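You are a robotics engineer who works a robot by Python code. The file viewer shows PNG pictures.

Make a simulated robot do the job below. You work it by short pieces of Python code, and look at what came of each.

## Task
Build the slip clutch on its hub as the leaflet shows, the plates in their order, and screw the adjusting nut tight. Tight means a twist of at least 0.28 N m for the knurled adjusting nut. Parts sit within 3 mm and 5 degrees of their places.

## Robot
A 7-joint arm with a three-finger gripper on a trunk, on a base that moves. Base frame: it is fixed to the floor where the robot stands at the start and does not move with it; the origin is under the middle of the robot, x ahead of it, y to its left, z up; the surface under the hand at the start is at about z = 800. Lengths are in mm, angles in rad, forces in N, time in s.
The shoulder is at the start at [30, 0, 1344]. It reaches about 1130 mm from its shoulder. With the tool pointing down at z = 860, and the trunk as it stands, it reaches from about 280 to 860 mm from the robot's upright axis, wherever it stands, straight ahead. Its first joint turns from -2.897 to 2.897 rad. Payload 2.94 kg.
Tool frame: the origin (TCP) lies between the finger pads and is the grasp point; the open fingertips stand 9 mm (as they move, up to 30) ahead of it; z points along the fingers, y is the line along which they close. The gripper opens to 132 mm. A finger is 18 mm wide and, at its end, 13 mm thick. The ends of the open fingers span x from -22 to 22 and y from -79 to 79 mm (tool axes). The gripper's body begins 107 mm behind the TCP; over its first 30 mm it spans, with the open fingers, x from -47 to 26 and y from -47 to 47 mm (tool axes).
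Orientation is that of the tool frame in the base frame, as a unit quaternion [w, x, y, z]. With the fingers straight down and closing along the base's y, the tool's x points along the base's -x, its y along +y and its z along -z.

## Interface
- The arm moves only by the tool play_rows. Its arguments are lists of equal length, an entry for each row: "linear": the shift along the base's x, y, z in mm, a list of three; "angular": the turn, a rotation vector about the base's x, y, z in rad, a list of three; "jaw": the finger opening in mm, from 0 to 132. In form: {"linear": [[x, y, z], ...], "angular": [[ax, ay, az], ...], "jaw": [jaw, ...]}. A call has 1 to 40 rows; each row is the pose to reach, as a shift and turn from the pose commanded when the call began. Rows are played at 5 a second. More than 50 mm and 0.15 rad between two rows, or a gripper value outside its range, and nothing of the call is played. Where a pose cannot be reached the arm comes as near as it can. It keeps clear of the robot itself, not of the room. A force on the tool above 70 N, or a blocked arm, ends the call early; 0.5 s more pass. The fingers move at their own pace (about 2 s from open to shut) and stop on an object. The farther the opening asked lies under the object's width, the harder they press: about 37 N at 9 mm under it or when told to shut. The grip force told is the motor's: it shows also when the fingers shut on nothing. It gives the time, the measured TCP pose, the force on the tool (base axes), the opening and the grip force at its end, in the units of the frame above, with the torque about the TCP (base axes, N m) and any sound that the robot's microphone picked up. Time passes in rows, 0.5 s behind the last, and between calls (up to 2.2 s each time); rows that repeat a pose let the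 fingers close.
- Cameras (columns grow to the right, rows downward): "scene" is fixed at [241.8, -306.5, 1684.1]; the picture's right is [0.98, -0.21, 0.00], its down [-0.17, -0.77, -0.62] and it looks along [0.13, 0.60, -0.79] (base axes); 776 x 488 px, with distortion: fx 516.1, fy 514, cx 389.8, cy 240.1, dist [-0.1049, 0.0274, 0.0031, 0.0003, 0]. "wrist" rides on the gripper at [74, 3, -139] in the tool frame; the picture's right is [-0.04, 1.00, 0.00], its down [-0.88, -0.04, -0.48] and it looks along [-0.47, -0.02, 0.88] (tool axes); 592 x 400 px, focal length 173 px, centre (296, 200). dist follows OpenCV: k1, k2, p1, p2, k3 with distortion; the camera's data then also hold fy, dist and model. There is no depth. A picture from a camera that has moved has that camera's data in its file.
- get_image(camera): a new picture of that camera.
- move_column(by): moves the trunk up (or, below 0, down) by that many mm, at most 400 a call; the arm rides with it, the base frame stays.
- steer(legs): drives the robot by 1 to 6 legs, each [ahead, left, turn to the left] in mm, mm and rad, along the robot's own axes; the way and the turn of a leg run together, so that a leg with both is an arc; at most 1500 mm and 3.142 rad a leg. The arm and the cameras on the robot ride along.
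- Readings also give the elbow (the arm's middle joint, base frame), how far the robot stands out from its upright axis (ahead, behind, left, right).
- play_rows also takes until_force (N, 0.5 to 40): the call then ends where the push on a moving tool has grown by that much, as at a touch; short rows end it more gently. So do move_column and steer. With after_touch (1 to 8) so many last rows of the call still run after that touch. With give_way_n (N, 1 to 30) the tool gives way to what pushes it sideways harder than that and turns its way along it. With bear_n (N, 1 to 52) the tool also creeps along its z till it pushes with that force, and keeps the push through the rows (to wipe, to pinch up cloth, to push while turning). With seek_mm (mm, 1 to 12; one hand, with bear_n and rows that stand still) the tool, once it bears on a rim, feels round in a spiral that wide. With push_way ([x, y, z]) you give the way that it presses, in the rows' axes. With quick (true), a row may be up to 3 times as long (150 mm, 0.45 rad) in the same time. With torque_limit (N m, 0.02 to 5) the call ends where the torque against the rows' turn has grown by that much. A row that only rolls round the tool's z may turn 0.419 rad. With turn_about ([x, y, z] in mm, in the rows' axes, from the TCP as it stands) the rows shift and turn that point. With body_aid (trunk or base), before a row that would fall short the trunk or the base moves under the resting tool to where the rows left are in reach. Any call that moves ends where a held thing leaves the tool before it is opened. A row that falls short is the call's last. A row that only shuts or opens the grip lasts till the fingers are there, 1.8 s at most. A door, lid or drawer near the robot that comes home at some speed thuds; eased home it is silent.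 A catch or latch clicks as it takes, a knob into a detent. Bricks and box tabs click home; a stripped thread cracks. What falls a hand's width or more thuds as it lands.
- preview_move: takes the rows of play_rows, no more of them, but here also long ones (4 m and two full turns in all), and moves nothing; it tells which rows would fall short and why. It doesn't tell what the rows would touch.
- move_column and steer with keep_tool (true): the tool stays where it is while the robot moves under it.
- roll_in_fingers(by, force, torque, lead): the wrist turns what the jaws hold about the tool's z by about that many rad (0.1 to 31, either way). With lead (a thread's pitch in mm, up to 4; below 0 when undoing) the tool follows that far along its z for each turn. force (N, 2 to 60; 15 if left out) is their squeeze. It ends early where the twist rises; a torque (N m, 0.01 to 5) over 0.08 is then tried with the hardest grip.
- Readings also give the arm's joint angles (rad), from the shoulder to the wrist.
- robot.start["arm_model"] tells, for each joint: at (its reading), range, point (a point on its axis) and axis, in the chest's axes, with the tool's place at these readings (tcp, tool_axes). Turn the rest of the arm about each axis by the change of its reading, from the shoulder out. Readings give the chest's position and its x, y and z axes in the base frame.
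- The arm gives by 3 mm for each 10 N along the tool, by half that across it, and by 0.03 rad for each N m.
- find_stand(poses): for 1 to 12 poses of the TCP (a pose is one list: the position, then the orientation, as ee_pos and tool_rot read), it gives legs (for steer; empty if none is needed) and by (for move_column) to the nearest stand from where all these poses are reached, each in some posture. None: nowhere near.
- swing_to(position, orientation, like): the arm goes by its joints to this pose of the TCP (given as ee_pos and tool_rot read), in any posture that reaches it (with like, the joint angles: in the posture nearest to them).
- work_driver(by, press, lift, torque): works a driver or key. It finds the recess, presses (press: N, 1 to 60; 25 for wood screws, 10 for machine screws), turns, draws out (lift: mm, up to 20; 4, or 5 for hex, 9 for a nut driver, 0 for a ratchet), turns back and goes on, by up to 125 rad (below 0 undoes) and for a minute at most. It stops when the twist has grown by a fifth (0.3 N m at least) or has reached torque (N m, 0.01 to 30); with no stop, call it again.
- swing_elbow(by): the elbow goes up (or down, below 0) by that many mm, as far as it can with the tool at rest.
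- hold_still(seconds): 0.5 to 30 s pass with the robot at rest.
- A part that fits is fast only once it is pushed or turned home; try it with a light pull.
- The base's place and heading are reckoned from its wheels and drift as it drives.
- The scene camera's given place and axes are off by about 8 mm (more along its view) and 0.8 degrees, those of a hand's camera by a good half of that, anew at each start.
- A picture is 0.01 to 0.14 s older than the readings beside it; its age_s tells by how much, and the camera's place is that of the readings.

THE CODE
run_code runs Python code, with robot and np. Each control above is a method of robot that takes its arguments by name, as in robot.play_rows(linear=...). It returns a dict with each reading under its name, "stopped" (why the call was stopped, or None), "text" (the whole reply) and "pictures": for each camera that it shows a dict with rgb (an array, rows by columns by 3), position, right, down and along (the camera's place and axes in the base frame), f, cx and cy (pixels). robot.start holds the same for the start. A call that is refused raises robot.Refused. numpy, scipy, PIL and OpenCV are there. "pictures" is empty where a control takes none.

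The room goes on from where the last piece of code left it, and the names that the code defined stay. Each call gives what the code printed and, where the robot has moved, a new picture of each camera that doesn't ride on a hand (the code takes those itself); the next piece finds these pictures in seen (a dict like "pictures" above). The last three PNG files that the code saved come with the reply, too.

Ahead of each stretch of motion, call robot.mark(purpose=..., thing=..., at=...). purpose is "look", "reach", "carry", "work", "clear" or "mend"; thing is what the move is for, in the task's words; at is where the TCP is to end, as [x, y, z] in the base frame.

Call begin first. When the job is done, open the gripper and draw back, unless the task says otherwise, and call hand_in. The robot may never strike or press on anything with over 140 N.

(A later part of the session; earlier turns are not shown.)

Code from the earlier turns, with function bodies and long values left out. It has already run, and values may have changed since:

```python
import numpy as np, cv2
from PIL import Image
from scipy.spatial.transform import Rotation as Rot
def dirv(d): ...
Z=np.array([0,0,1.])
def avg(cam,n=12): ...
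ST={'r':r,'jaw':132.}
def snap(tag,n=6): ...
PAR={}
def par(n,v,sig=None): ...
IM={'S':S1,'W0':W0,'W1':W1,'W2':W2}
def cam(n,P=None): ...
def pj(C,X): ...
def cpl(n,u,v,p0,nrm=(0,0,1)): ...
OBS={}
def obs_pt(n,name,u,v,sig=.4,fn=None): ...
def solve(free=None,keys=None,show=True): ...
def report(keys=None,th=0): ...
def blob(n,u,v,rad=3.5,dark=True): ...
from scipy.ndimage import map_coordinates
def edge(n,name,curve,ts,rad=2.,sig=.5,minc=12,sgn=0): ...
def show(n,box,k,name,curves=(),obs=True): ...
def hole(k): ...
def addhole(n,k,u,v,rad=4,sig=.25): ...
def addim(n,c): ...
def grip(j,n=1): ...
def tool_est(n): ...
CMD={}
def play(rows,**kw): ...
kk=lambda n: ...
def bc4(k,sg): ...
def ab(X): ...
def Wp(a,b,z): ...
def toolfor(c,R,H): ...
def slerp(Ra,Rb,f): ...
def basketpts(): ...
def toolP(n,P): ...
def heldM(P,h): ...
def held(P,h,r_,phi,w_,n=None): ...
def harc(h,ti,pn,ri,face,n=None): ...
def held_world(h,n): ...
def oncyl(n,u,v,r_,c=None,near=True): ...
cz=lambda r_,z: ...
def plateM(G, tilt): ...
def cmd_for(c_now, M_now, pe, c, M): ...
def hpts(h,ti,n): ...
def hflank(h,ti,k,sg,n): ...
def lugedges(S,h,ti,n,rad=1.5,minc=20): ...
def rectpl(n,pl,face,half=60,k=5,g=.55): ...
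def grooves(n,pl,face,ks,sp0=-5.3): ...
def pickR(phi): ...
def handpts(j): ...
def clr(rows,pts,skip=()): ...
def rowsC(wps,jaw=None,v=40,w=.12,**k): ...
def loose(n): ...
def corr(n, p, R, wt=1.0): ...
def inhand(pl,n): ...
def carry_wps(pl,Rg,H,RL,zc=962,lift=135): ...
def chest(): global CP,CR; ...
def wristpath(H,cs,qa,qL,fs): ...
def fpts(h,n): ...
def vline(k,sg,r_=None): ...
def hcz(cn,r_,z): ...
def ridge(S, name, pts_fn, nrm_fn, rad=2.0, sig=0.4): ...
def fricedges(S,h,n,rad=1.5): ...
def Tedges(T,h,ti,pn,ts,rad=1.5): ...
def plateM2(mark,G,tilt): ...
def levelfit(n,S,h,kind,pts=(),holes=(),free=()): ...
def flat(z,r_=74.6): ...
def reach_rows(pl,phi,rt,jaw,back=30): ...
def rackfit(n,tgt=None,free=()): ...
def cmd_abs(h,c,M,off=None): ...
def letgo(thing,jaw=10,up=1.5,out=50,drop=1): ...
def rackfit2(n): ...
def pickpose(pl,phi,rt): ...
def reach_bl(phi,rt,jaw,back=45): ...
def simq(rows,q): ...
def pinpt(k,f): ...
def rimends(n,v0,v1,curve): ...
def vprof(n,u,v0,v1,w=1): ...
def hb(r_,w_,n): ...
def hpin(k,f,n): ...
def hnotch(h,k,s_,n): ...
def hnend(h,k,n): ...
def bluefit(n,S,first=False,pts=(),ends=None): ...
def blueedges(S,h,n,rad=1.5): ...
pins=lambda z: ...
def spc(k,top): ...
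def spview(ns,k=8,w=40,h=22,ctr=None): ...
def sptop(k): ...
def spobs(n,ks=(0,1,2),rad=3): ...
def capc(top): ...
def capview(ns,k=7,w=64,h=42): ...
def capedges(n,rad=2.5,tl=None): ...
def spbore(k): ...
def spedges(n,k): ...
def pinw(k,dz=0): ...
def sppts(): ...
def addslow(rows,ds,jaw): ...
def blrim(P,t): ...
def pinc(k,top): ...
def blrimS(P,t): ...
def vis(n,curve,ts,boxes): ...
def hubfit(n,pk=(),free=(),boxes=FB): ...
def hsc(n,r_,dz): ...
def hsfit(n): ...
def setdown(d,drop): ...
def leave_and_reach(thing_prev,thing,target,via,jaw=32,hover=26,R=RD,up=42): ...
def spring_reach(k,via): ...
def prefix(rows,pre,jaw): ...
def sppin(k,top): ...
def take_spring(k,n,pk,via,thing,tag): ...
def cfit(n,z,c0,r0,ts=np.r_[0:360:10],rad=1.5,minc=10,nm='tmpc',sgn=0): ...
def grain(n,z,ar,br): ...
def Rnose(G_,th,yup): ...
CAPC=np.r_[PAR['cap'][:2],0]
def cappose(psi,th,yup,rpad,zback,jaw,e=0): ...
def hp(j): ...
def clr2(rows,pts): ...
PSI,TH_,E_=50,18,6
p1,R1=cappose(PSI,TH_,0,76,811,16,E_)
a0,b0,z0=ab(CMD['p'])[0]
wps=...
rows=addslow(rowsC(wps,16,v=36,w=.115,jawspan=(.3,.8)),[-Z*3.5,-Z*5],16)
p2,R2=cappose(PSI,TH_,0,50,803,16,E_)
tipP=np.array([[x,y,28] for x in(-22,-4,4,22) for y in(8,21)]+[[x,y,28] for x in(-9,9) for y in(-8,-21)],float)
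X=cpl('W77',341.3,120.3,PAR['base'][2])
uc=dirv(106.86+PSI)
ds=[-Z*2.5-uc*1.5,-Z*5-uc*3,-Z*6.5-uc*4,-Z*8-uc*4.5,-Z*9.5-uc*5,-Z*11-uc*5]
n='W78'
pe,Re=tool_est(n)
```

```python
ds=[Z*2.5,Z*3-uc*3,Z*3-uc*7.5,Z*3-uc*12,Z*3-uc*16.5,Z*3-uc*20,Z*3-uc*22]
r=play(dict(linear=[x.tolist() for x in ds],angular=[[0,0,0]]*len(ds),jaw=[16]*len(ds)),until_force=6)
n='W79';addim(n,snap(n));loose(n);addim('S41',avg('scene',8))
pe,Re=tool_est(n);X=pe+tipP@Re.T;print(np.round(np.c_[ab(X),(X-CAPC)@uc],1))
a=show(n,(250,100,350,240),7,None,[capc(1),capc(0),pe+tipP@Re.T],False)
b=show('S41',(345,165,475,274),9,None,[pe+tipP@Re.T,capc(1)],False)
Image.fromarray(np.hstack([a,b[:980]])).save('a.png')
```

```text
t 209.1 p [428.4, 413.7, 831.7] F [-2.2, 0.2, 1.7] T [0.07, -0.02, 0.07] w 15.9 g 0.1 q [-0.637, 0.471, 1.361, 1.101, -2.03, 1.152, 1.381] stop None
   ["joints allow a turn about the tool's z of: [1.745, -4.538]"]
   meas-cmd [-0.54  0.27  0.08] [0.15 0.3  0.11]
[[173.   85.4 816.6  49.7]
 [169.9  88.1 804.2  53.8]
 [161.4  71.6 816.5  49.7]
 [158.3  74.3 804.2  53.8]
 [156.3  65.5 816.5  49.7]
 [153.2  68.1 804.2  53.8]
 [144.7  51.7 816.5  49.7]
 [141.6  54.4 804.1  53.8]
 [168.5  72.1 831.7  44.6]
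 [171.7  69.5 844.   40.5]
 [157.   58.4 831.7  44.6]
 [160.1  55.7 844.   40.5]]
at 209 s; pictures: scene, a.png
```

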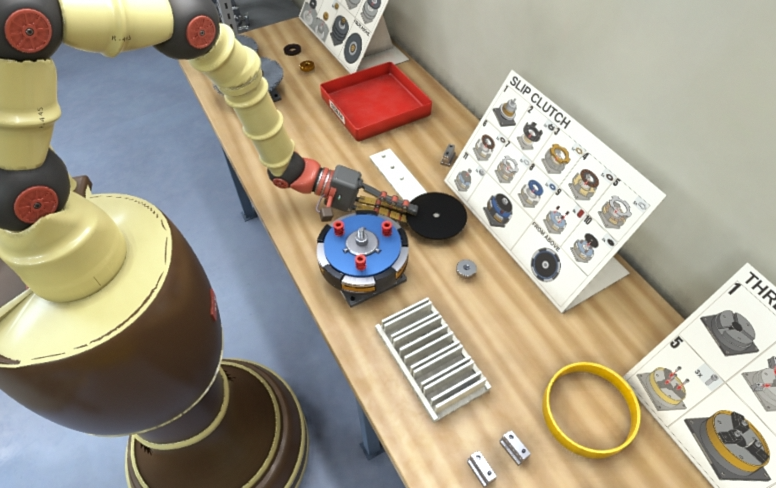

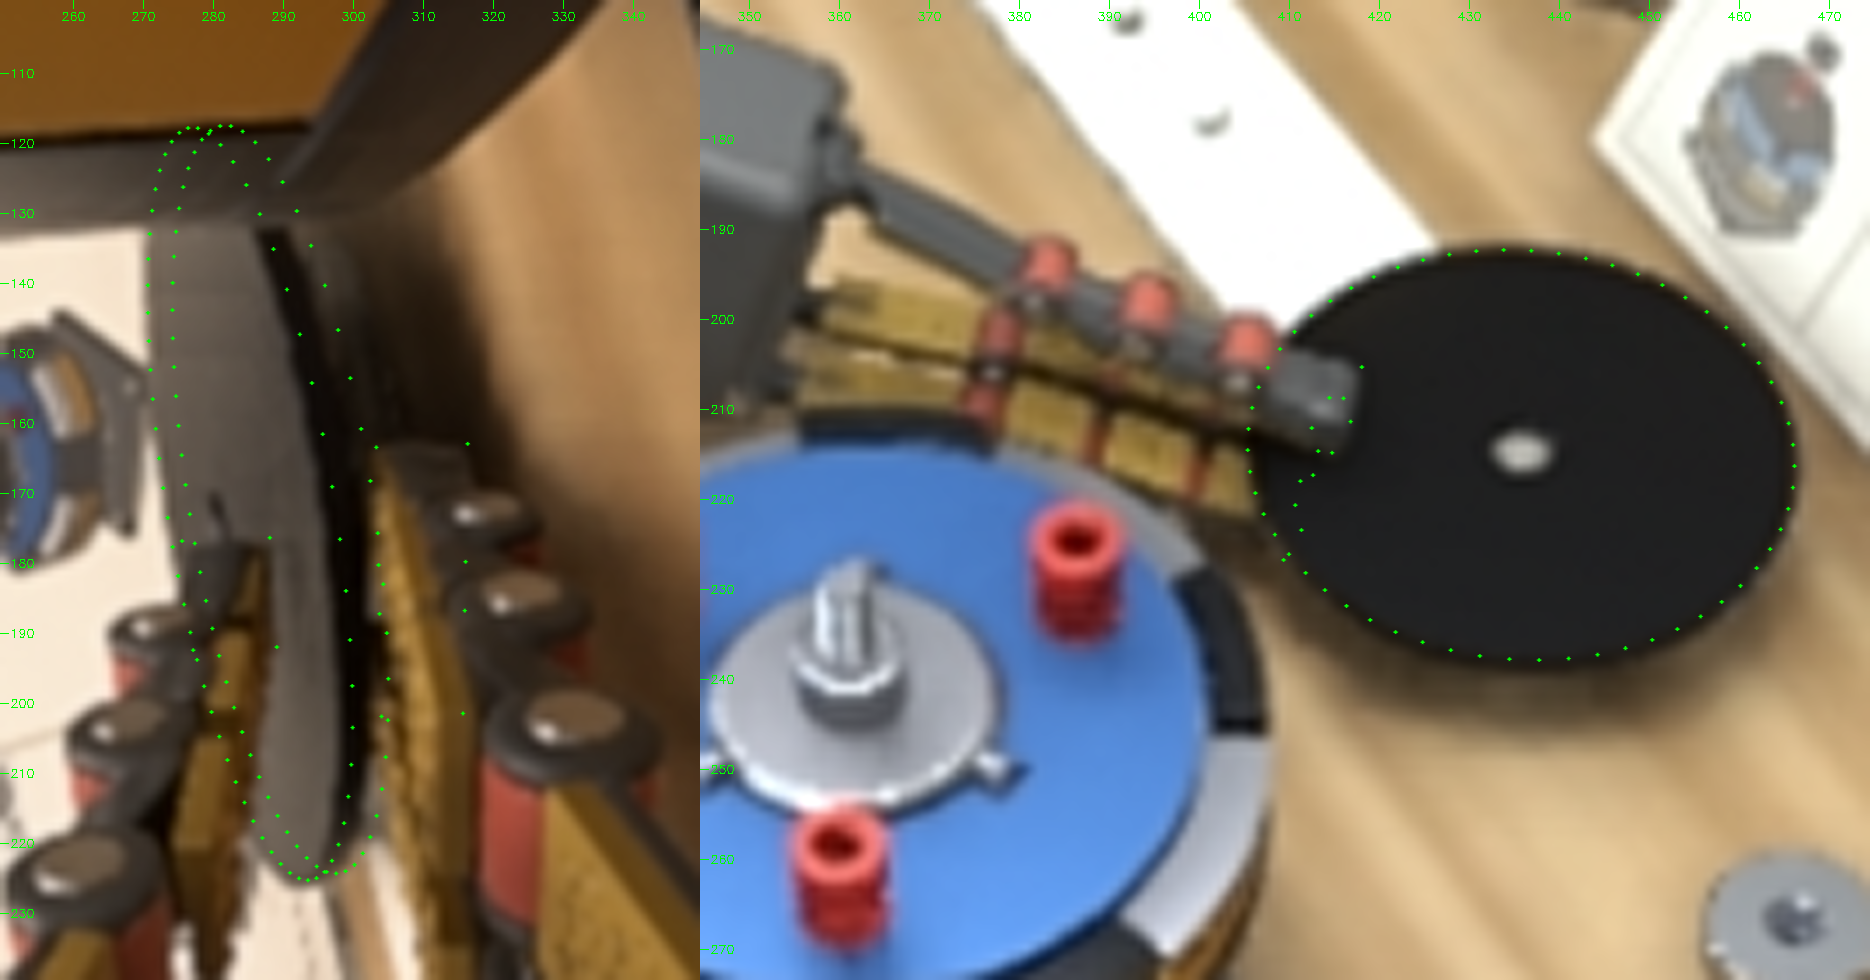

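```python
r=grip(0)
robot.mark(purpose='carry',thing='black spring cap',at=(Wp(0,0,922)+dirv(90)*78).tolist())
ds=[Z*4,Z*11+uc*.5,Z*20+uc*2,Z*31+uc*4,Z*42+uc*6]
r=play(dict(linear=[x.tolist() for x in ds],angular=[[0,0,0]]*len(ds),jaw=[0]*len(ds)))
n='W80';addim(n,snap(n));loose(n);addim('S42',avg('scene',8))
pe,Re=tool_est(n)
par('Hc',[-6,0,77,0,0,0],[4,3,4,4,.001,2])
hcap=lambda n,face,r_=66.8:(lambda P,t:held(P,'Hc',r_,t,face*2.5,n))
a=show(n,(250,100,350,240),7,None,[hcap(n,1),hcap(n,-1)],False)
b=show('S42',(345,150,475,259),9,None,[hcap(n,1)],False)
Image.fromarray(np.hstack([a,b[:980]])).save('a.png')
```

```text
t 210.3 p [430.7, 413.4, 835.2] F [-1.7, 0.1, 5.6] T [-0.28, -0.57, -0.03] w 9.9 g 37.2 q [-0.637, 0.478, 1.365, 1.094, -2.033, 1.173, 1.384] stop None
   ['mean force: [-2.13, 0.93, 1.62]', "joints allow a turn about the tool's z of: [1.745, -4.538]"]
   meas-cmd [ 1.76 -0.03  3.58] [-0.2  -0.71 -0.08]
t 212.2 p [422.5, 415.4, 874.0] F [-0.4, -0.1, -6.1] T [0.15, 0.4, 0.0] w 6.0 g 37.3 q [-0.651, 0.342, 1.363, 1.201, -2.005, 1.145, 1.354] stop None
   ["joints allow a turn about the tool's z of: [1.745, -4.538]"]
   meas-cmd [-0.92 -0.39  0.38] [ 0.25  0.39 -0.13]
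at 212 s; pictures: scene, a.png
```

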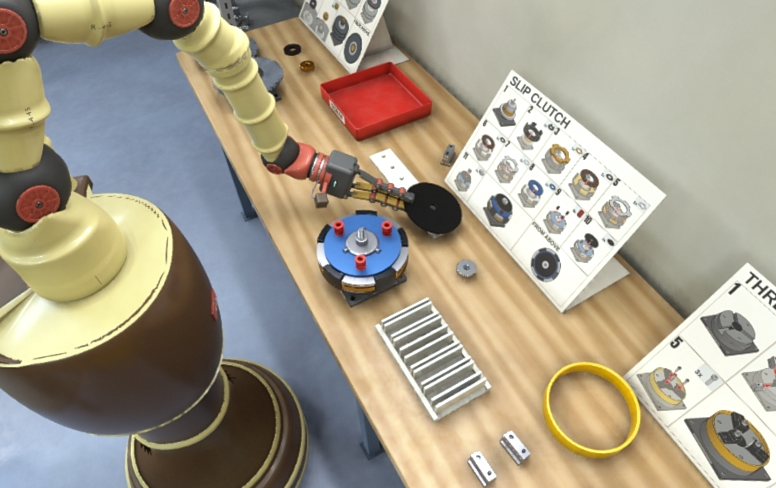

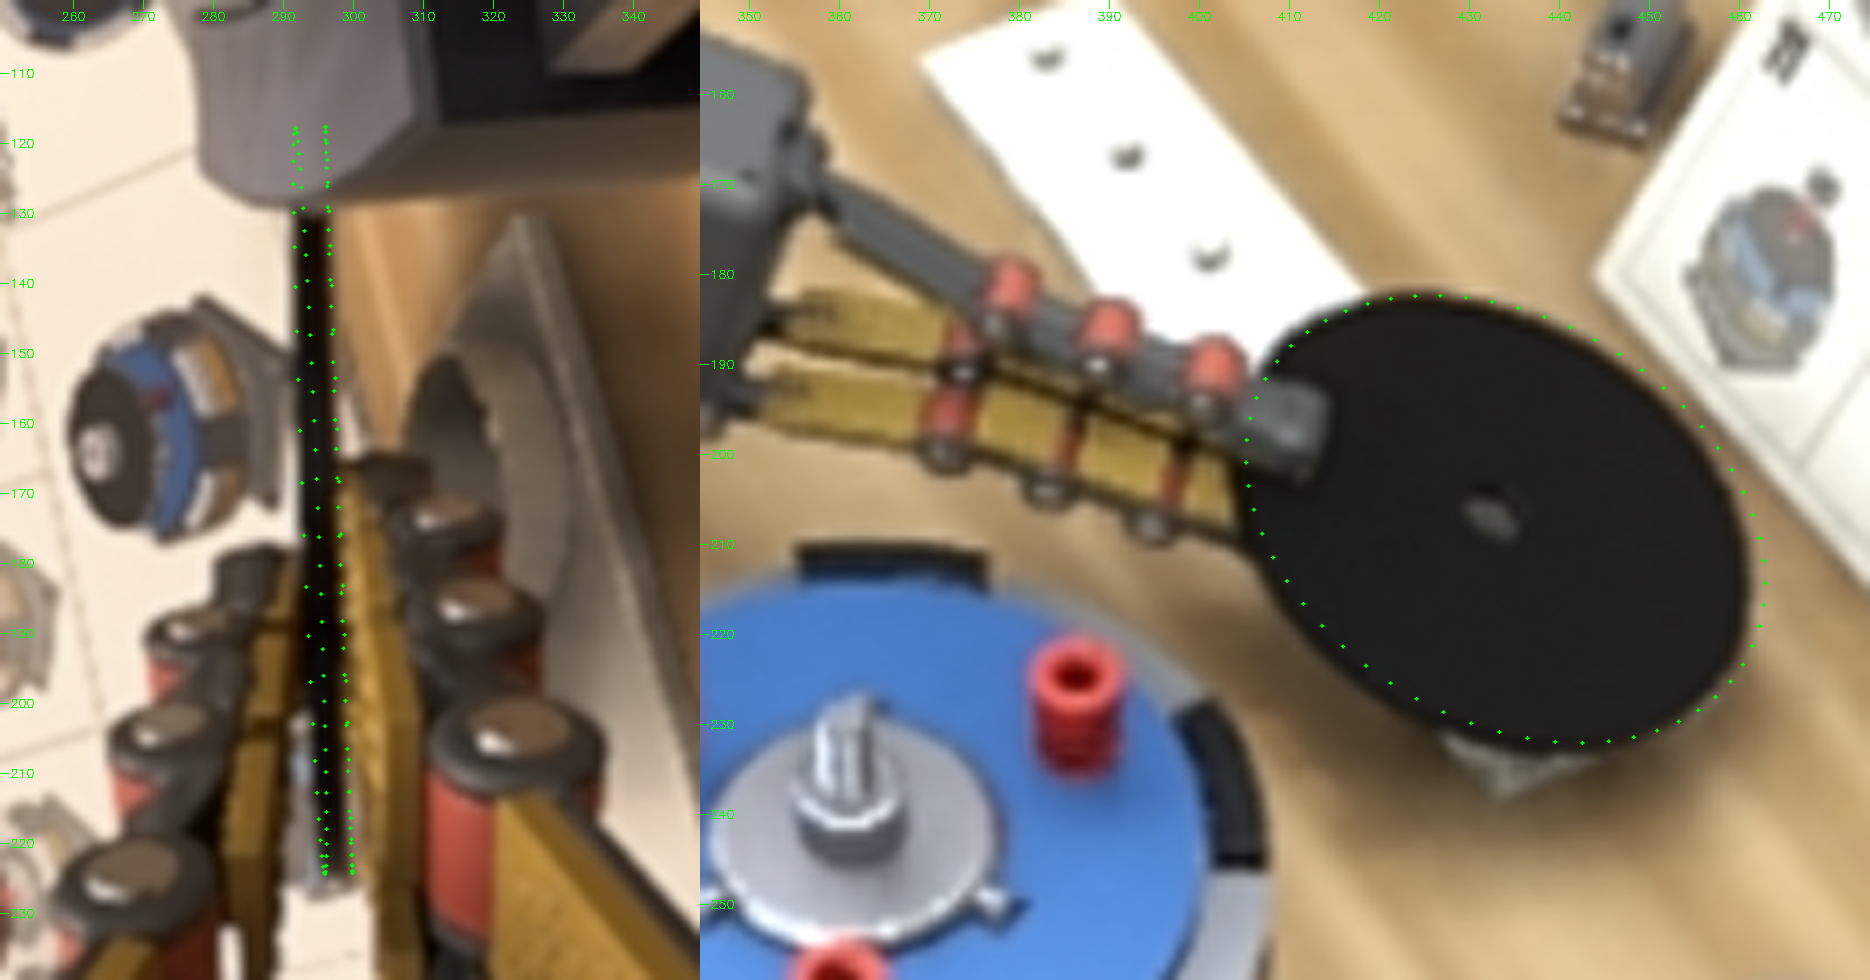

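```python
def hcapedges(S,n,rad=2.5):
    C=cam(S);t=np.arange(0,360,8.);f1=lambda P,t:held(P,'Hc',66.8,t,3,n);f0=lambda P,t:held(P,'Hc',66.8,t,-3,n)
    X=f1(PAR,t);c0=held(PAR,'Hc',0,0,3,n)[0];face=((X-c0)*(C['p']-X)).sum(1)>0;gimg=IM[S]['rgb'].astype(float).mean(2)
    for nm,f,tt in[('HcT',f1,t[~face]),('HcB',f0,t[face])]:
        p=pj(C,f(PAR,tt));cc=pj(C,c0)[0];dn=(p-cc)/np.linalg.norm(p-cc,axis=1)[:,None];smp=lambda q:map_coordinates(gimg,[q[:,1],q[:,0]],order=1)
        ok=(smp(p-3.5*dn)<50)&(smp(p+3*dn)>85)&(np.abs((tt+180)%360-180)>32)
        if ok.sum()>=2: edge(S,nm,f,tt[ok],rad=rad,minc=10)
def capfit(n,S,free=('Hc',),ts=(20,28,36,44,52,60)):
    for it in range(3):
        hcapedges(S,n,2.5 if it==0 else 1.5)
        edge(n,'Hct',lambda P,t:held(P,'Hc',66.8,t,3,n),ts,rad=2,minc=15);edge(n,'Hcb',lambda P,t:held(P,'Hc',66.8,t,-3,n),ts,rad=2,minc=15)
        ks=kk(n)+[k for k in kk(S)]+[k for k in OBS if k[1][:2]=='Hc' and k[0] not in(n,S)]
        solve(free=['dp_'+n]+list(free),keys=ks,show=it==2)
    report(kk(n)+kk(S));c,M=held_world('Hc',n);pe=tool_est(n)[0];print('true-cmd',pe-CMD['p']);return c,M,pe
PAR['Hc'][:3]=[-6,.5,75.5]
OBS[('W80','Hcend')]=('W80',lambda P:held(P,'Hc',66.8,[-48],0,'W80'),np.array([[298,226.0]]),np.array([[0,1.]]),.4)
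ts=np.arange(-90,90,10.);print(np.c_[ts,np.round(pj(cam('W80'),held(PAR,'Hc',66.8,ts,0,'W80')),1)])
```

```text
[[-90.  298.1 215.9]
 [-80.  298.2 219.9]
 [-70.  298.2 222.8]
 [-60.  298.3 224.6]
 [-50.  298.2 224.9]
 [-40.  298.1 223.5]
 [-30.  297.9 220.2]
 [-20.  297.6 214.7]
 [-10.  297.3 207.1]
 [  0.  296.9 197.5]
 [ 10.  296.4 186.2]
 [ 20.  296.  173.9]
 [ 30.  295.5 161.3]
 [ 40.  295.1 149.3]
 [ 50.  294.7 138.6]
 [ 60.  294.4 129.9]
 [ 70.  294.3 123.5]
 [ 80.  294.2 119.5]]
at 212 s; pictures: none, as the robot has not moved
```

```python
OBS[('W80','Hcend')]=('W80',lambda P:held(P,'Hc',66.8,[-53],0,'W80'),np.array([[298.2,225.9]]),np.array([[0,1.]]),.4)
cn,Mn,pe=capfit('W80','S42',ts=(24,30,36,44,50,56))
Hc=(PAR['Hc'][:3].copy(),heldM(PAR,'Hc'))
GP=90.
def capM(tilt):
    # cap frame whose mark (toward the hand) points to GP, nose down by tilt
    return plateM2(GP,GP,tilt)
RP=capM(1.0)@Hc[1].T;print(RP)
R0c=CMD['R'];c0=CMD['p']+R0c@Hc[0];a0,b0,z0=ab(c0)[0];print(a0,b0,z0)
wl=[(CMD['p']+Z*35,R0c)]
for f,a_,b_,z in[(.25,a0-25,b0+5,935),(.6,105,35,965),(.92,25,10,968),(1,0,0,958),(1,0,0,953)]:
    R_=slerp(R0c,RP,f);wl.append((toolfor(Wp(a_,b_,z),R_,Hc),R_))
rows=addslow(rowsC(wl,0,v=32,w=.1),[-Z*2,-Z*3],0)
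pp=np.array([np.r_[r_*dirv(a)[:2],-3] for r_ in(67,55,43,31,20,12) for a in range(0,360,10)])@Hc[1].T+Hc[0]
print(len(rows['jaw']),clr2(rows,pp),clr2(rows,hp(6)));print(robot.preview_move(**rows)['text']);print(np.round(simq(rows,np.array(ST['r']['joint angles']))[::3],2))
```

```text
dp_W80 [-0.28, -0.25, -0.23, 0.0, 0.0, -0.0] +- [0.77, 0.69, 0.73, 0.0, 0.0, 0.0]
Hc [-6.71, 1.07, 74.7, -1.05, -0.0, -0.43] +- [0.9, 0.71, 0.97, 0.63, 0.0, 0.5]
[(('W80', 'Hcend'), 1, 0.1), (('W80', 'Hct'), 6, 0.42), (('W80', 'Hcb'), 6, 0.47), (('S42', 'HcT'), 21, 0.13), (('S42', 'HcB'), 4, 0.26)]
centre rel hub [194.12  45.34 849.02] mark az 156.83 up a,b (deg) [ 14.74 -12.04]
true-cmd [ 0.49 -0.95 -0.09]
[[-1.    0.01 -0.  ]
 [ 0.   -0.   -1.  ]
 [-0.01 -1.    0.  ]]
194.1 46.3 849.5
17 [(0, 3), (16, 3), (40, 3), (42, 2), (45, 2), (44, 7), (38, 7), (37, 7), (37, 7), (33, 0), (25, 0), (24, 0), (24, 0), (18, 0), (11, 0), (10, 0), (9, 0)] [(19, 2), (29, 2), (45, 2), (53, 2), (60, 2), (63, 2), (63, 2), (63, 2), (63, 2), (62, 2), (59, 2), (55, 2), (44, 5), (27, 5), (18, 5), (16, 5), (15, 5)]
every row is in reach
[[-0.65  0.33  1.35  1.2  -2.    1.14  1.33  0.  ]
 [-0.73  0.33  1.24  1.2  -1.68  1.25  1.17  0.  ]
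 [-0.78  0.45  1.14  1.08 -1.39  1.46  1.07  0.  ]
 [-0.77  0.59  1.06  0.96 -1.18  1.67  1.05  0.  ]
 [-0.71  0.7   1.03  0.88 -1.01  1.85  1.11  0.  ]
 [-0.68  0.76  1.02  0.84 -0.95  1.89  1.16  0.  ]]
at 212 s; pictures: scene
```

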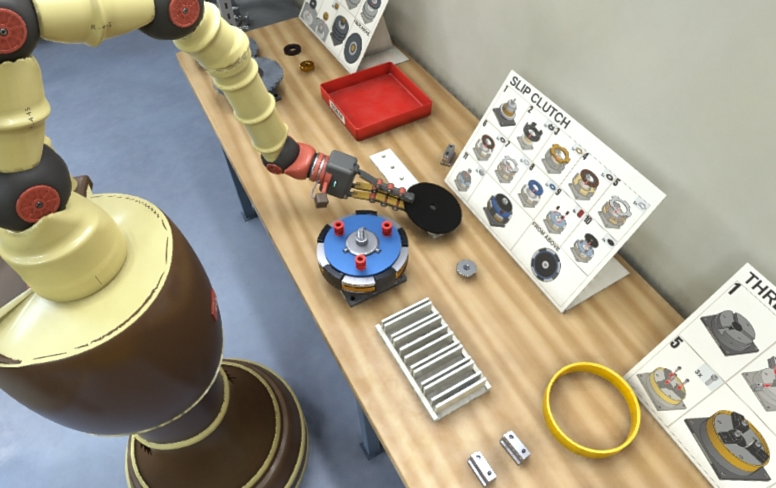

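```python
GP=87.;RP=capM(1.0)@Hc[1].T
wl=[(CMD['p']+Z*35,R0c)]
for f,a_,b_,z in[(.25,a0-25,b0+5,935),(.6,105,35,965),(.92,25,10,968),(1,0,0,958),(1,0,0,953)]:
    R_=slerp(R0c,RP,f);wl.append((toolfor(Wp(a_,b_,z),R_,Hc),R_))
rows=addslow(rowsC(wl,0,v=32,w=.1),[-Z*2,-Z*3],0)
test=addslow({k:list(v) for k,v in rows.items()},[-Z*27,-Z*27+dirv(GP)*45],0)
pv=robot.preview_move(**test);print(pv['text'],clr2(test,hp(6))[-3:])
if 'every row' in pv['text']:
    robot.mark(purpose='carry',thing='black spring cap',at=(wl[-1][0]-Z*30).tolist())
    r=play(rows)
    n='W81';addim(n,snap(n));loose(n);addim('S43',avg('scene',8))
    stud=np.array([np.r_[PAR['hub'],z] for z in(920,930,940)])
    a=show(n,(260,90,420,240),7,None,[hcap(n,1),hcap(n,-1),stud,basketpts(),np.vstack([hole(k)(PAR) for k in range(4)])]+[sppin(k,1)(PAR,np.arange(0,360,45.)) for k in range(3)],False)
    b=show('S43',(315,165,420,297),8,None,[hcap(n,1),stud],False)
    Image.fromarray(np.hstack([a,b[:1050]])).save('a.png')
```

```text
every row is in reach [(16, 5), (5, 2), (5, 2)]
t 216.2 p [317.1, 368.9, 951.5] F [0.3, -1.2, -6.2] T [0.47, 0.03, 0.01] w 6.0 g 36.4 q [-0.667, 0.766, 1.004, 0.838, -0.918, 1.909, 1.169] stop None
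   ["joints allow a turn about the tool's z of: [1.92, -4.189]"]
   meas-cmd [1.1  0.19 0.54] [ 0.38 -0.15 -0.15]
at 216 s; pictures: scene, a.png
```

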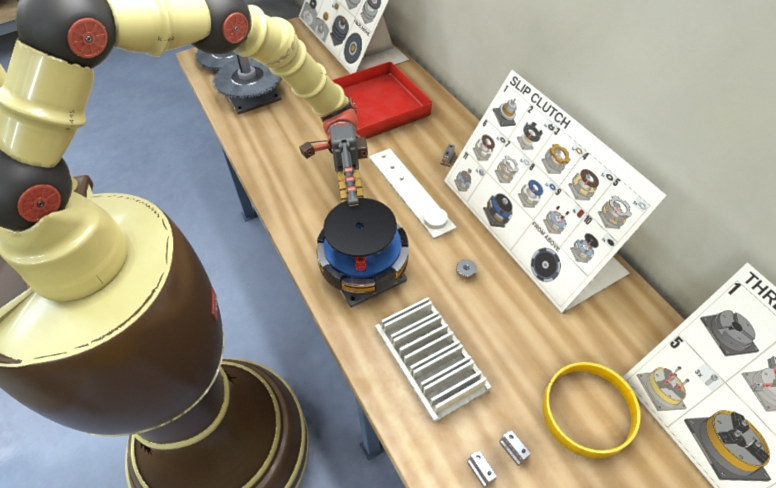

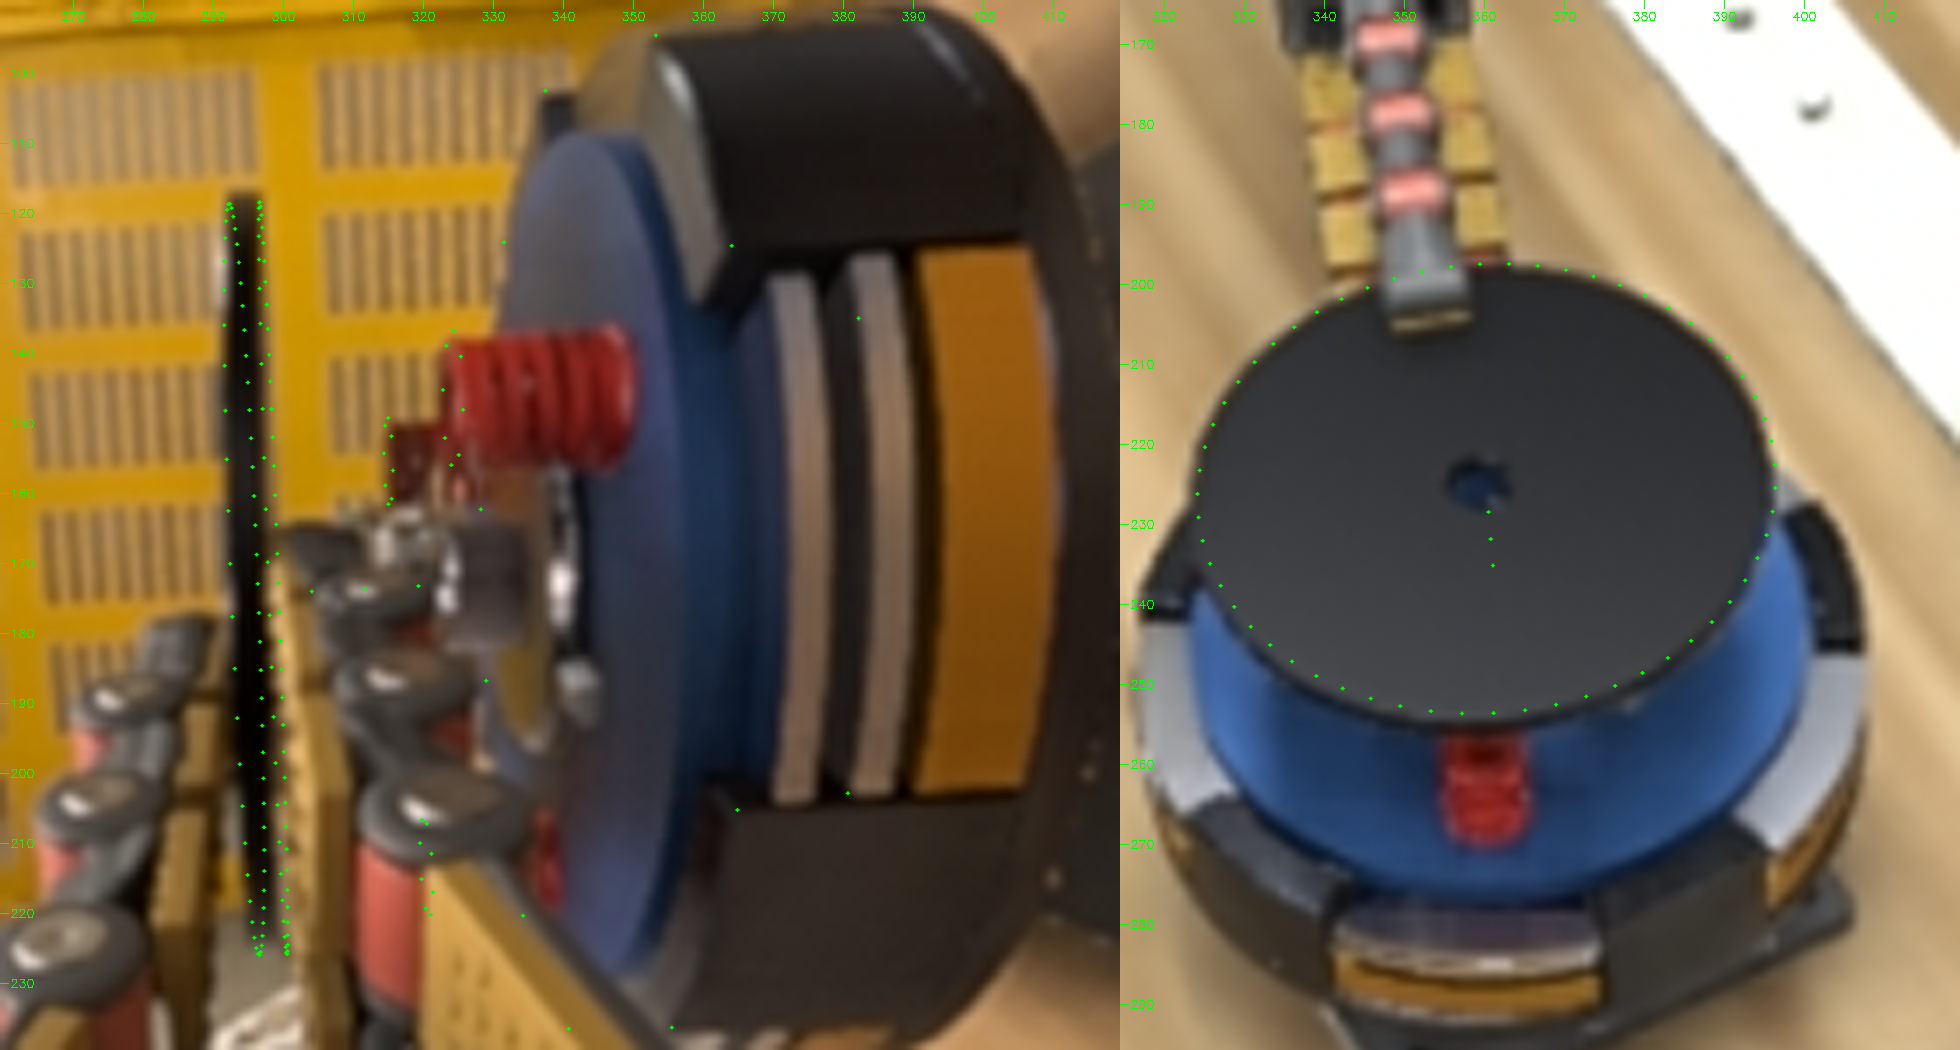

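```python
n='W81';OBS.pop(('W80','Hcend'))
def capfit2(n,S):
    v0=vprof(n,294.5,113.5,121);print('end',v0)
    OBS[(n,'Hcend')]=(n,lambda P:held(P,'Hc',66.8,[89],0,n),np.array([[294.5,v0]]),np.array([[0,1.]]),.3)
    for it in range(2):
        edge(n,'blw',blrim,np.r_[170:235:6],rad=1.5,minc=8) if False else None
        # near spring's sides and top
    return capfit(n,S,ts=(24,30,36,44,50,56,64,72))
ts=np.arange(70,110,5.);print(np.c_[ts,np.round(pj(cam(n),held(PAR,'Hc',66.8,ts,0,n)),1)])
print([(k,s_,np.round(pj(cam(n),bc4(k,s_)(PAR))[0],1)) for k in range(5) for s_ in(1,-1)],[np.round(pj(cam(n),hole(k)(PAR))[0],1) for k in range(4)])
show(n,(300,80,480,250),9,'a.png',[basketpts(),np.vstack([hole(k)(PAR) for k in range(4)]),blrim,flat(913,11.7),flat(901,30)],False);
```

```text
[[ 70.  294.  124.3]
 [ 75.  294.  122. ]
 [ 80.  294.1 120.3]
 [ 85.  294.2 119.1]
 [ 90.  294.3 118.5]
 [ 95.  294.4 118.4]
 [100.  294.5 118.8]
 [105.  294.7 119.6]]
[(0, 1, array([364.8, 205.1])), (0, -1, array([355.4, 236.2])), (1, 1, array([353.1,  94.5])), (1, -1, array([364. , 124.5])), (2, 1, array([331.4, 124. ])), (2, -1, array([337.4, 102.4])), (3, 1, array([328.9, 186.7])), (3, -1, array([328.1, 162.2])), (4, 1, array([340.7, 236.4])), (4, -1, array([334.2, 220.2]))] [array([437.2, 109.8]), array([382.1, 134.9]), array([380.6, 202.8]), array([429.9, 220.2])]
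at 216 s; pictures: a.png
```

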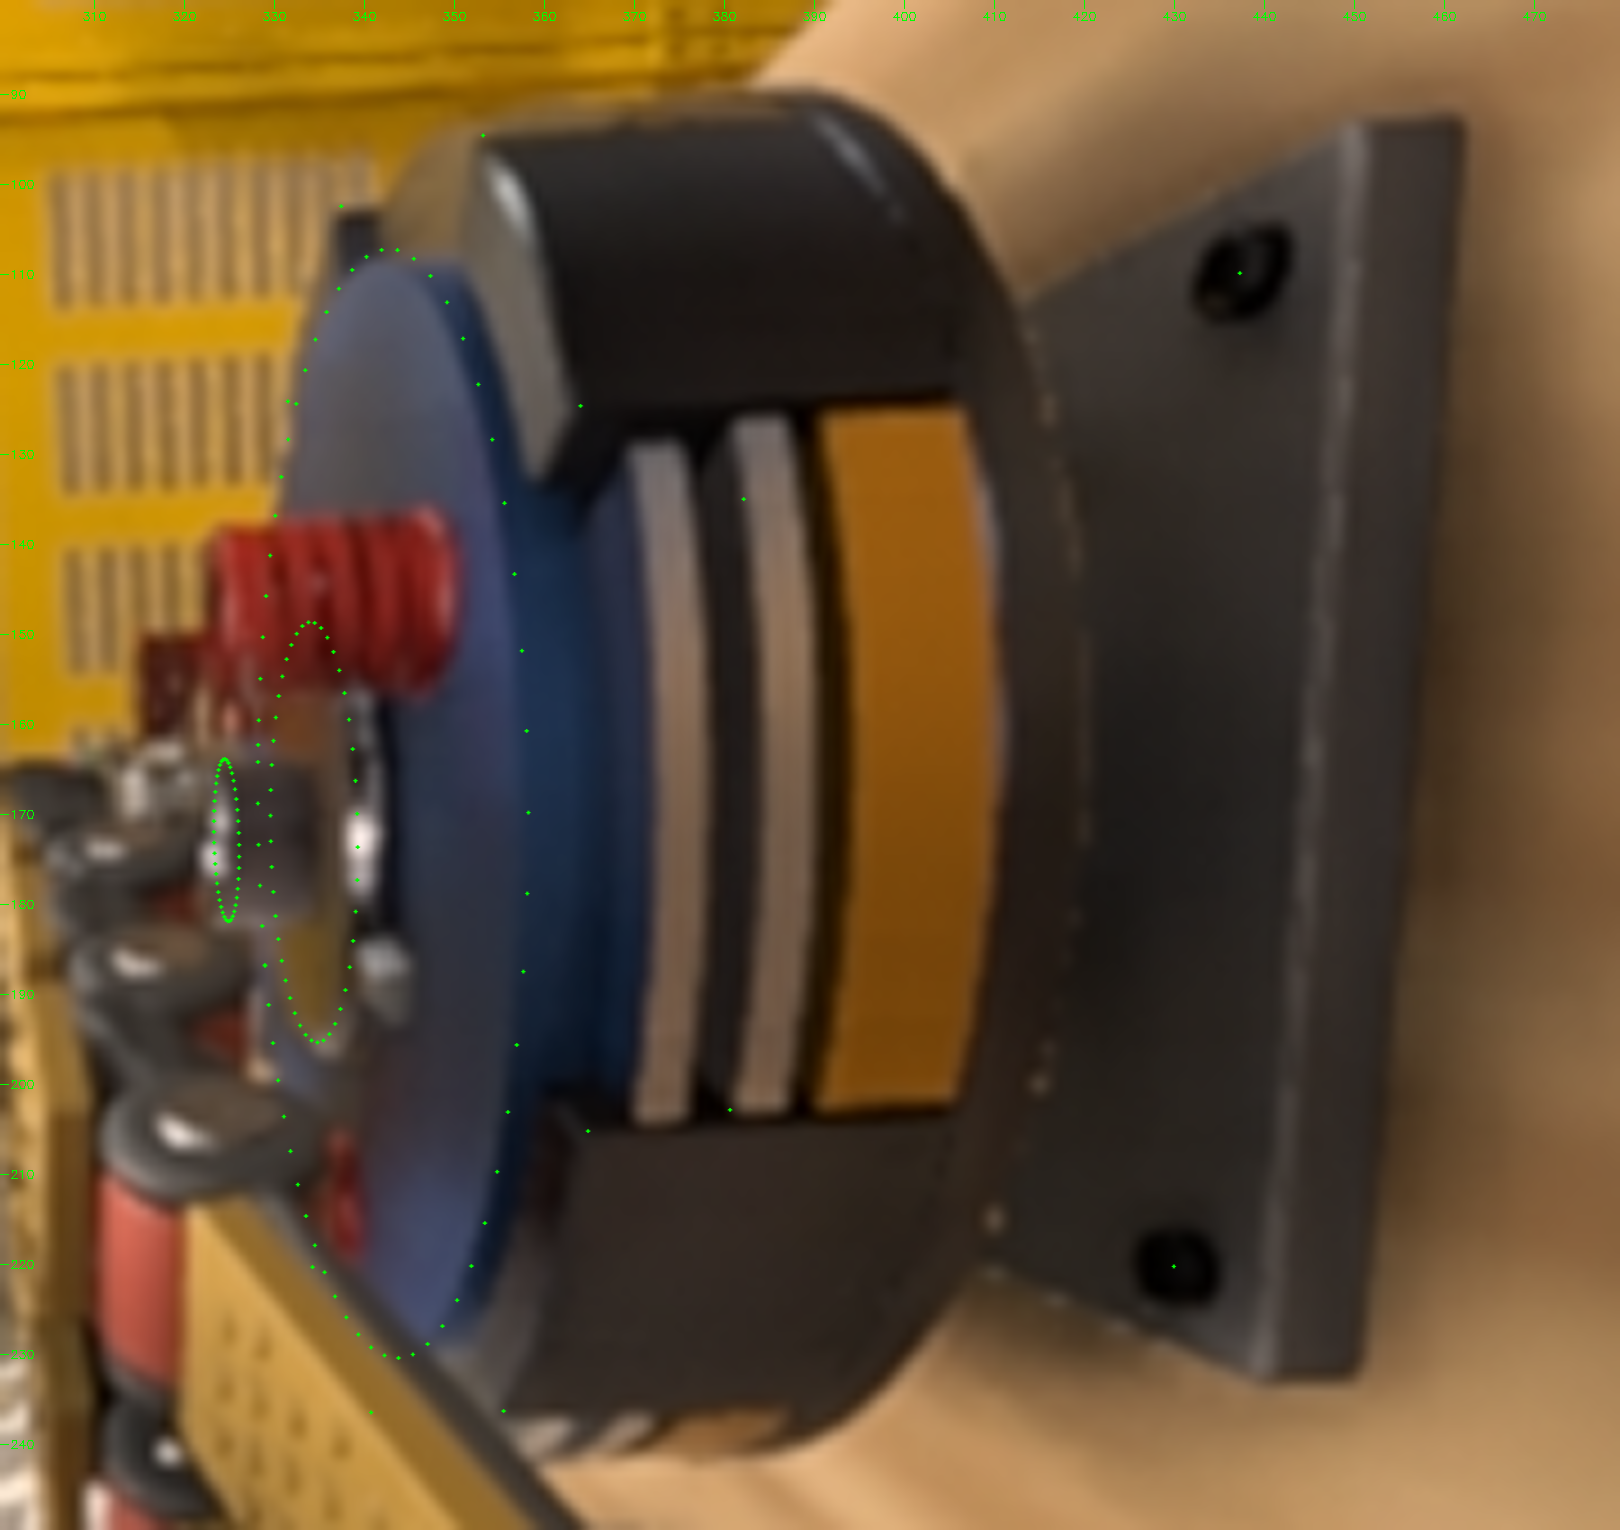

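```python
def capfit2(n,S):
    for k,rad in[(0,7),(3,6)]:
        u,v=pj(cam(n),hole(k)(PAR))[0];addhole(n,k,u,v,rad,.4)
    v0=vprof(n,294.5,113.5,121);print('end',v0)
    OBS[(n,'Hcend')]=(n,lambda P:held(P,'Hc',66.8,[93],0,n),np.array([[294.5,v0]]),np.array([[0,1.]]),.3)
    return capfit(n,S,ts=(24,30,36,44,50,56,64,72))
cn,Mn,pe=capfit2('W81','S43')
hcap=lambda n,face,r_=66.8:(lambda P,t:held(P,'Hc',r_,t,face*3,n))
show('S43',(318,192,402,262),16,'a.png',[hcap(n,1),held(PAR,'Hc',7.5,np.arange(0,360,20.),3,n),flat(940,5.5)[::3]],True);
```

```text
end 116.91744687869357
dp_W81 [-0.17, -0.29, 0.17, -0.0, 0.0, -0.0] +- [0.54, 0.52, 0.57, 0.0, 0.0, 0.0]
Hc [-5.41, 0.6, 74.61, -0.98, 0.0, 0.22] +- [0.31, 0.33, 0.41, 0.35, 0.0, 0.27]
[(('W81', 'h1'), 2, 0.2), (('W81', 'h4'), 2, 0.26), (('W81', 'Hcend'), 1, 0.2), (('W81', 'Hct'), 8, 0.61), (('W81', 'Hcb'), 8, 0.28), (('S43', 'HcT'), 7, 0.18)]
centre rel hub [ -1.37   0.4  949.98] mark az 86.83 up a,b (deg) [-1.22 -0.85]
true-cmd [ 0.11 -0.38 -0.12]
at 216 s; pictures: a.png
```

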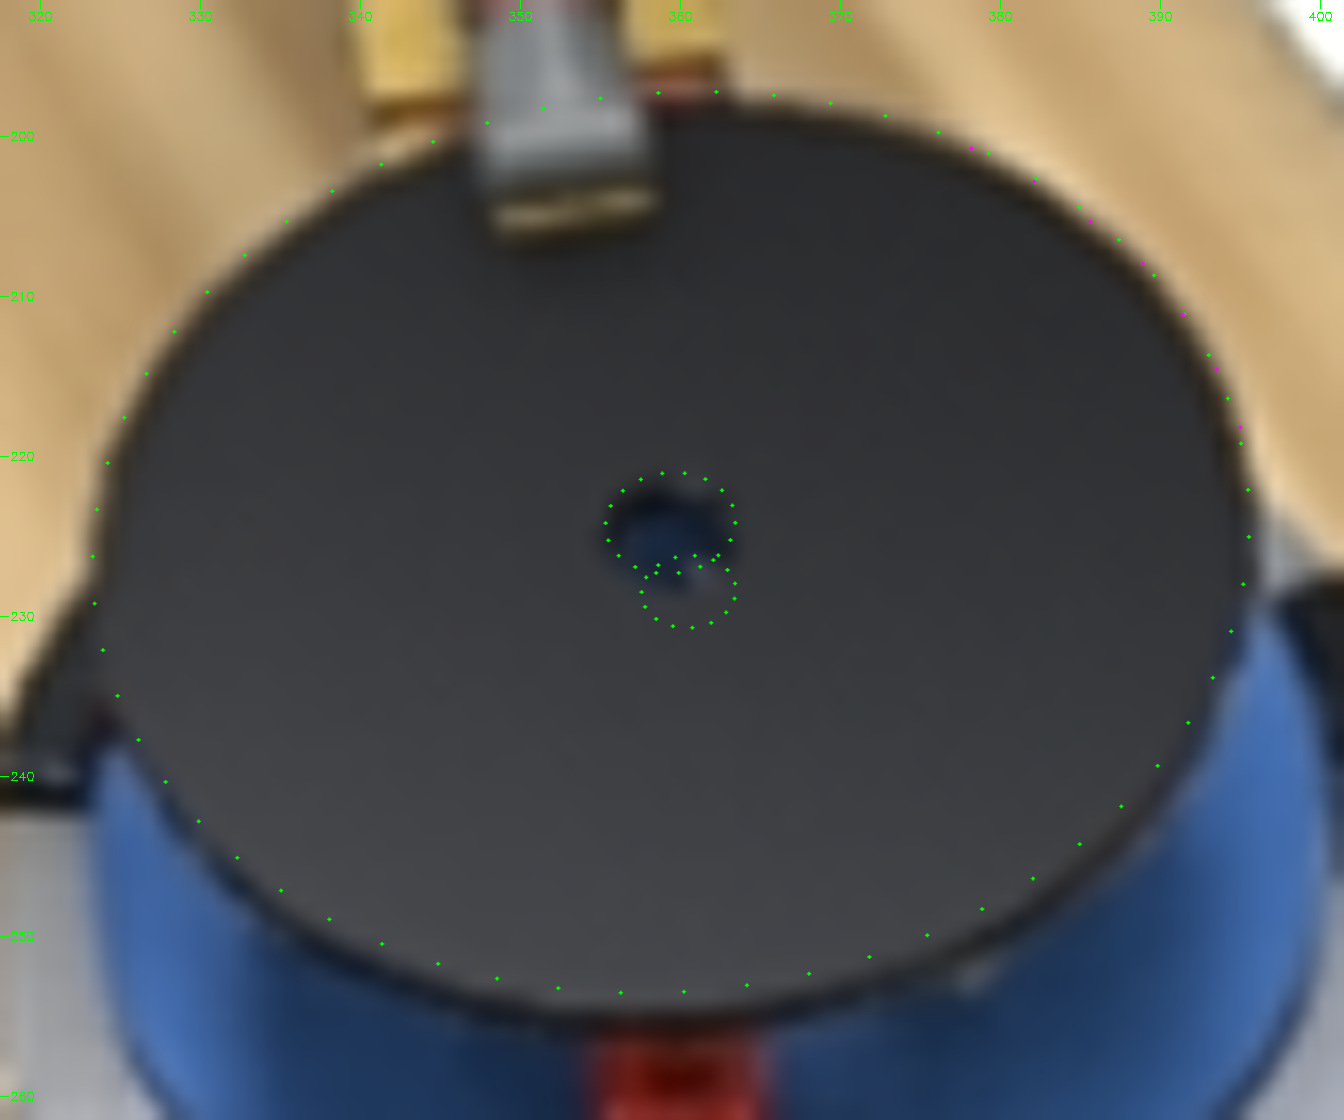

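```python
n='W81';S='S43'
for it in range(2):
    edge(S,'HcT',lambda P,t:held(P,'Hc',66.8,t,3,n),np.r_[28:90:7,285:345:7],rad=1.5,minc=10)
    edge(S,'HcN',lambda P,t:held(P,'Hc',66.8,t,3,n),np.r_[140:225:7],rad=1.6,minc=3,sgn=0)
    b=blob(S,359.2,224.7,5.5);obs_pt(S,'Hch',359.25,224.7,.4,lambda P:held(P,'Hc',0,0,3,n))
    solve(free=['dp_'+n,'Hc'],keys=kk(n)+kk(S),show=it==1)
report(kk(n)+kk(S));print(np.round(OBS[(S,'HcN')][2],1).tolist());cn,Mn=held_world('Hc',n);pe=tool_est(n)[0]
for n_ in('W73','W74','W75','W76'): print(cfit(n_,913,PAR['hub'],11.7,np.r_[0:360:15],1.3,5),cfit(n_,939.5,PAR['hub'],5.4,np.r_[0:360:15],1.5,4))
```

```text
dp_W81 [-0.32, 0.34, 0.56, -0.0, 0.0, -0.0] +- [0.52, 0.59, 0.58, 0.0, 0.0, 0.0]
Hc [-5.37, 1.23, 76.83, -1.81, -0.0, 0.31] +- [0.27, 0.63, 1.1, 0.41, 0.0, 0.48]
[(('W81', 'h1'), 2, 0.12), (('W81', 'h4'), 2, 0.1), (('W81', 'Hcend'), 1, 0.02), (('W81', 'Hct'), 8, 0.47), (('W81', 'Hcb'), 8, 0.38), (('S43', 'HcT'), 18, 0.17), (('S43', 'HcN'), 11, 0.4), (('S43', 'Hch'), 2, 0.16)]
[[339.1, 250.5], [343.1, 252.2], [347.3, 253.5], [351.7, 254.5], [356.3, 254.6], [360.9, 254.5], [370.0, 252.8], [374.3, 251.4], [378.4, 249.6], [382.2, 247.4], [389.4, 242.8]]
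centre rel hub [ -2.05  -1.02 949.87] mark az 86.86 up a,b (deg) [-1.59 -1.57]
[ -0.1    0.3  913.    12.28  22.     0.3 ] [  0.7   -0.3  939.5    5.84  22.     0.5 ]
[ -0.1    0.2  913.    12.24  22.     0.18] [  0.5    0.3  939.5    6.14  22.     0.55]
[  0.     0.3  913.    12.25  24.     0.17] [  0.8    0.5  939.5    6.11  20.     0.56]
[ -0.     0.3  913.    12.29  22.     0.19] [  1.    -0.2  939.5    5.98  23.     0.69]
at 216 s; pictures: none, as the robot has not moved
```

```python
cn=Wp(-1.9,-.7,949.9);Mt=capM(0.8)
w_=[cmd_for(cn,Mn,pe,Wp(-.1,0,z),Mt) for z in(947.5,944.5,941.5,938,933.5,929,925.5,923.3)]
rows=dict(linear=[(p-CMD['p']).tolist() for p,R in w_],angular=[Rot.from_matrix(R@CMD['R'].T).as_rotvec().tolist() for p,R in w_],jaw=[0]*len(w_))
print(clr2(rows,hp(6)))
r=play(rows,until_force=6)
n='W82';addim(n,snap(n));loose(n);addim('S44',avg('scene',8))
a=show(n,(260,90,380,240),7,None,[hcap(n,1),hcap(n,-1),stud,blrim],False)
b=show('S44',(315,175,420,297),9,None,[hcap(n,1),stud],False)
Image.fromarray(np.hstack([a,b[:1050]])).save('a.png')
```

```text
[(14, 5), (12, 5), (10, 5), (8, 5), (8, 5), (8, 5), (6, 2), (3, 2)]
t 218.3 p [317.6, 370.9, 922.7] F [0.3, -0.2, -4.7] T [0.36, -0.09, -0.07] w 6.0 g 37.0 q [-0.667, 0.86, 0.977, 0.789, -0.927, 1.918, 1.166] stop None
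   ["joints allow a turn about the tool's z of: [1.92, -4.189]"]
   meas-cmd [ 0.29  0.98 -0.12] [ 0.11 -0.32 -0.  ]
at 218 s; pictures: scene, a.png
```

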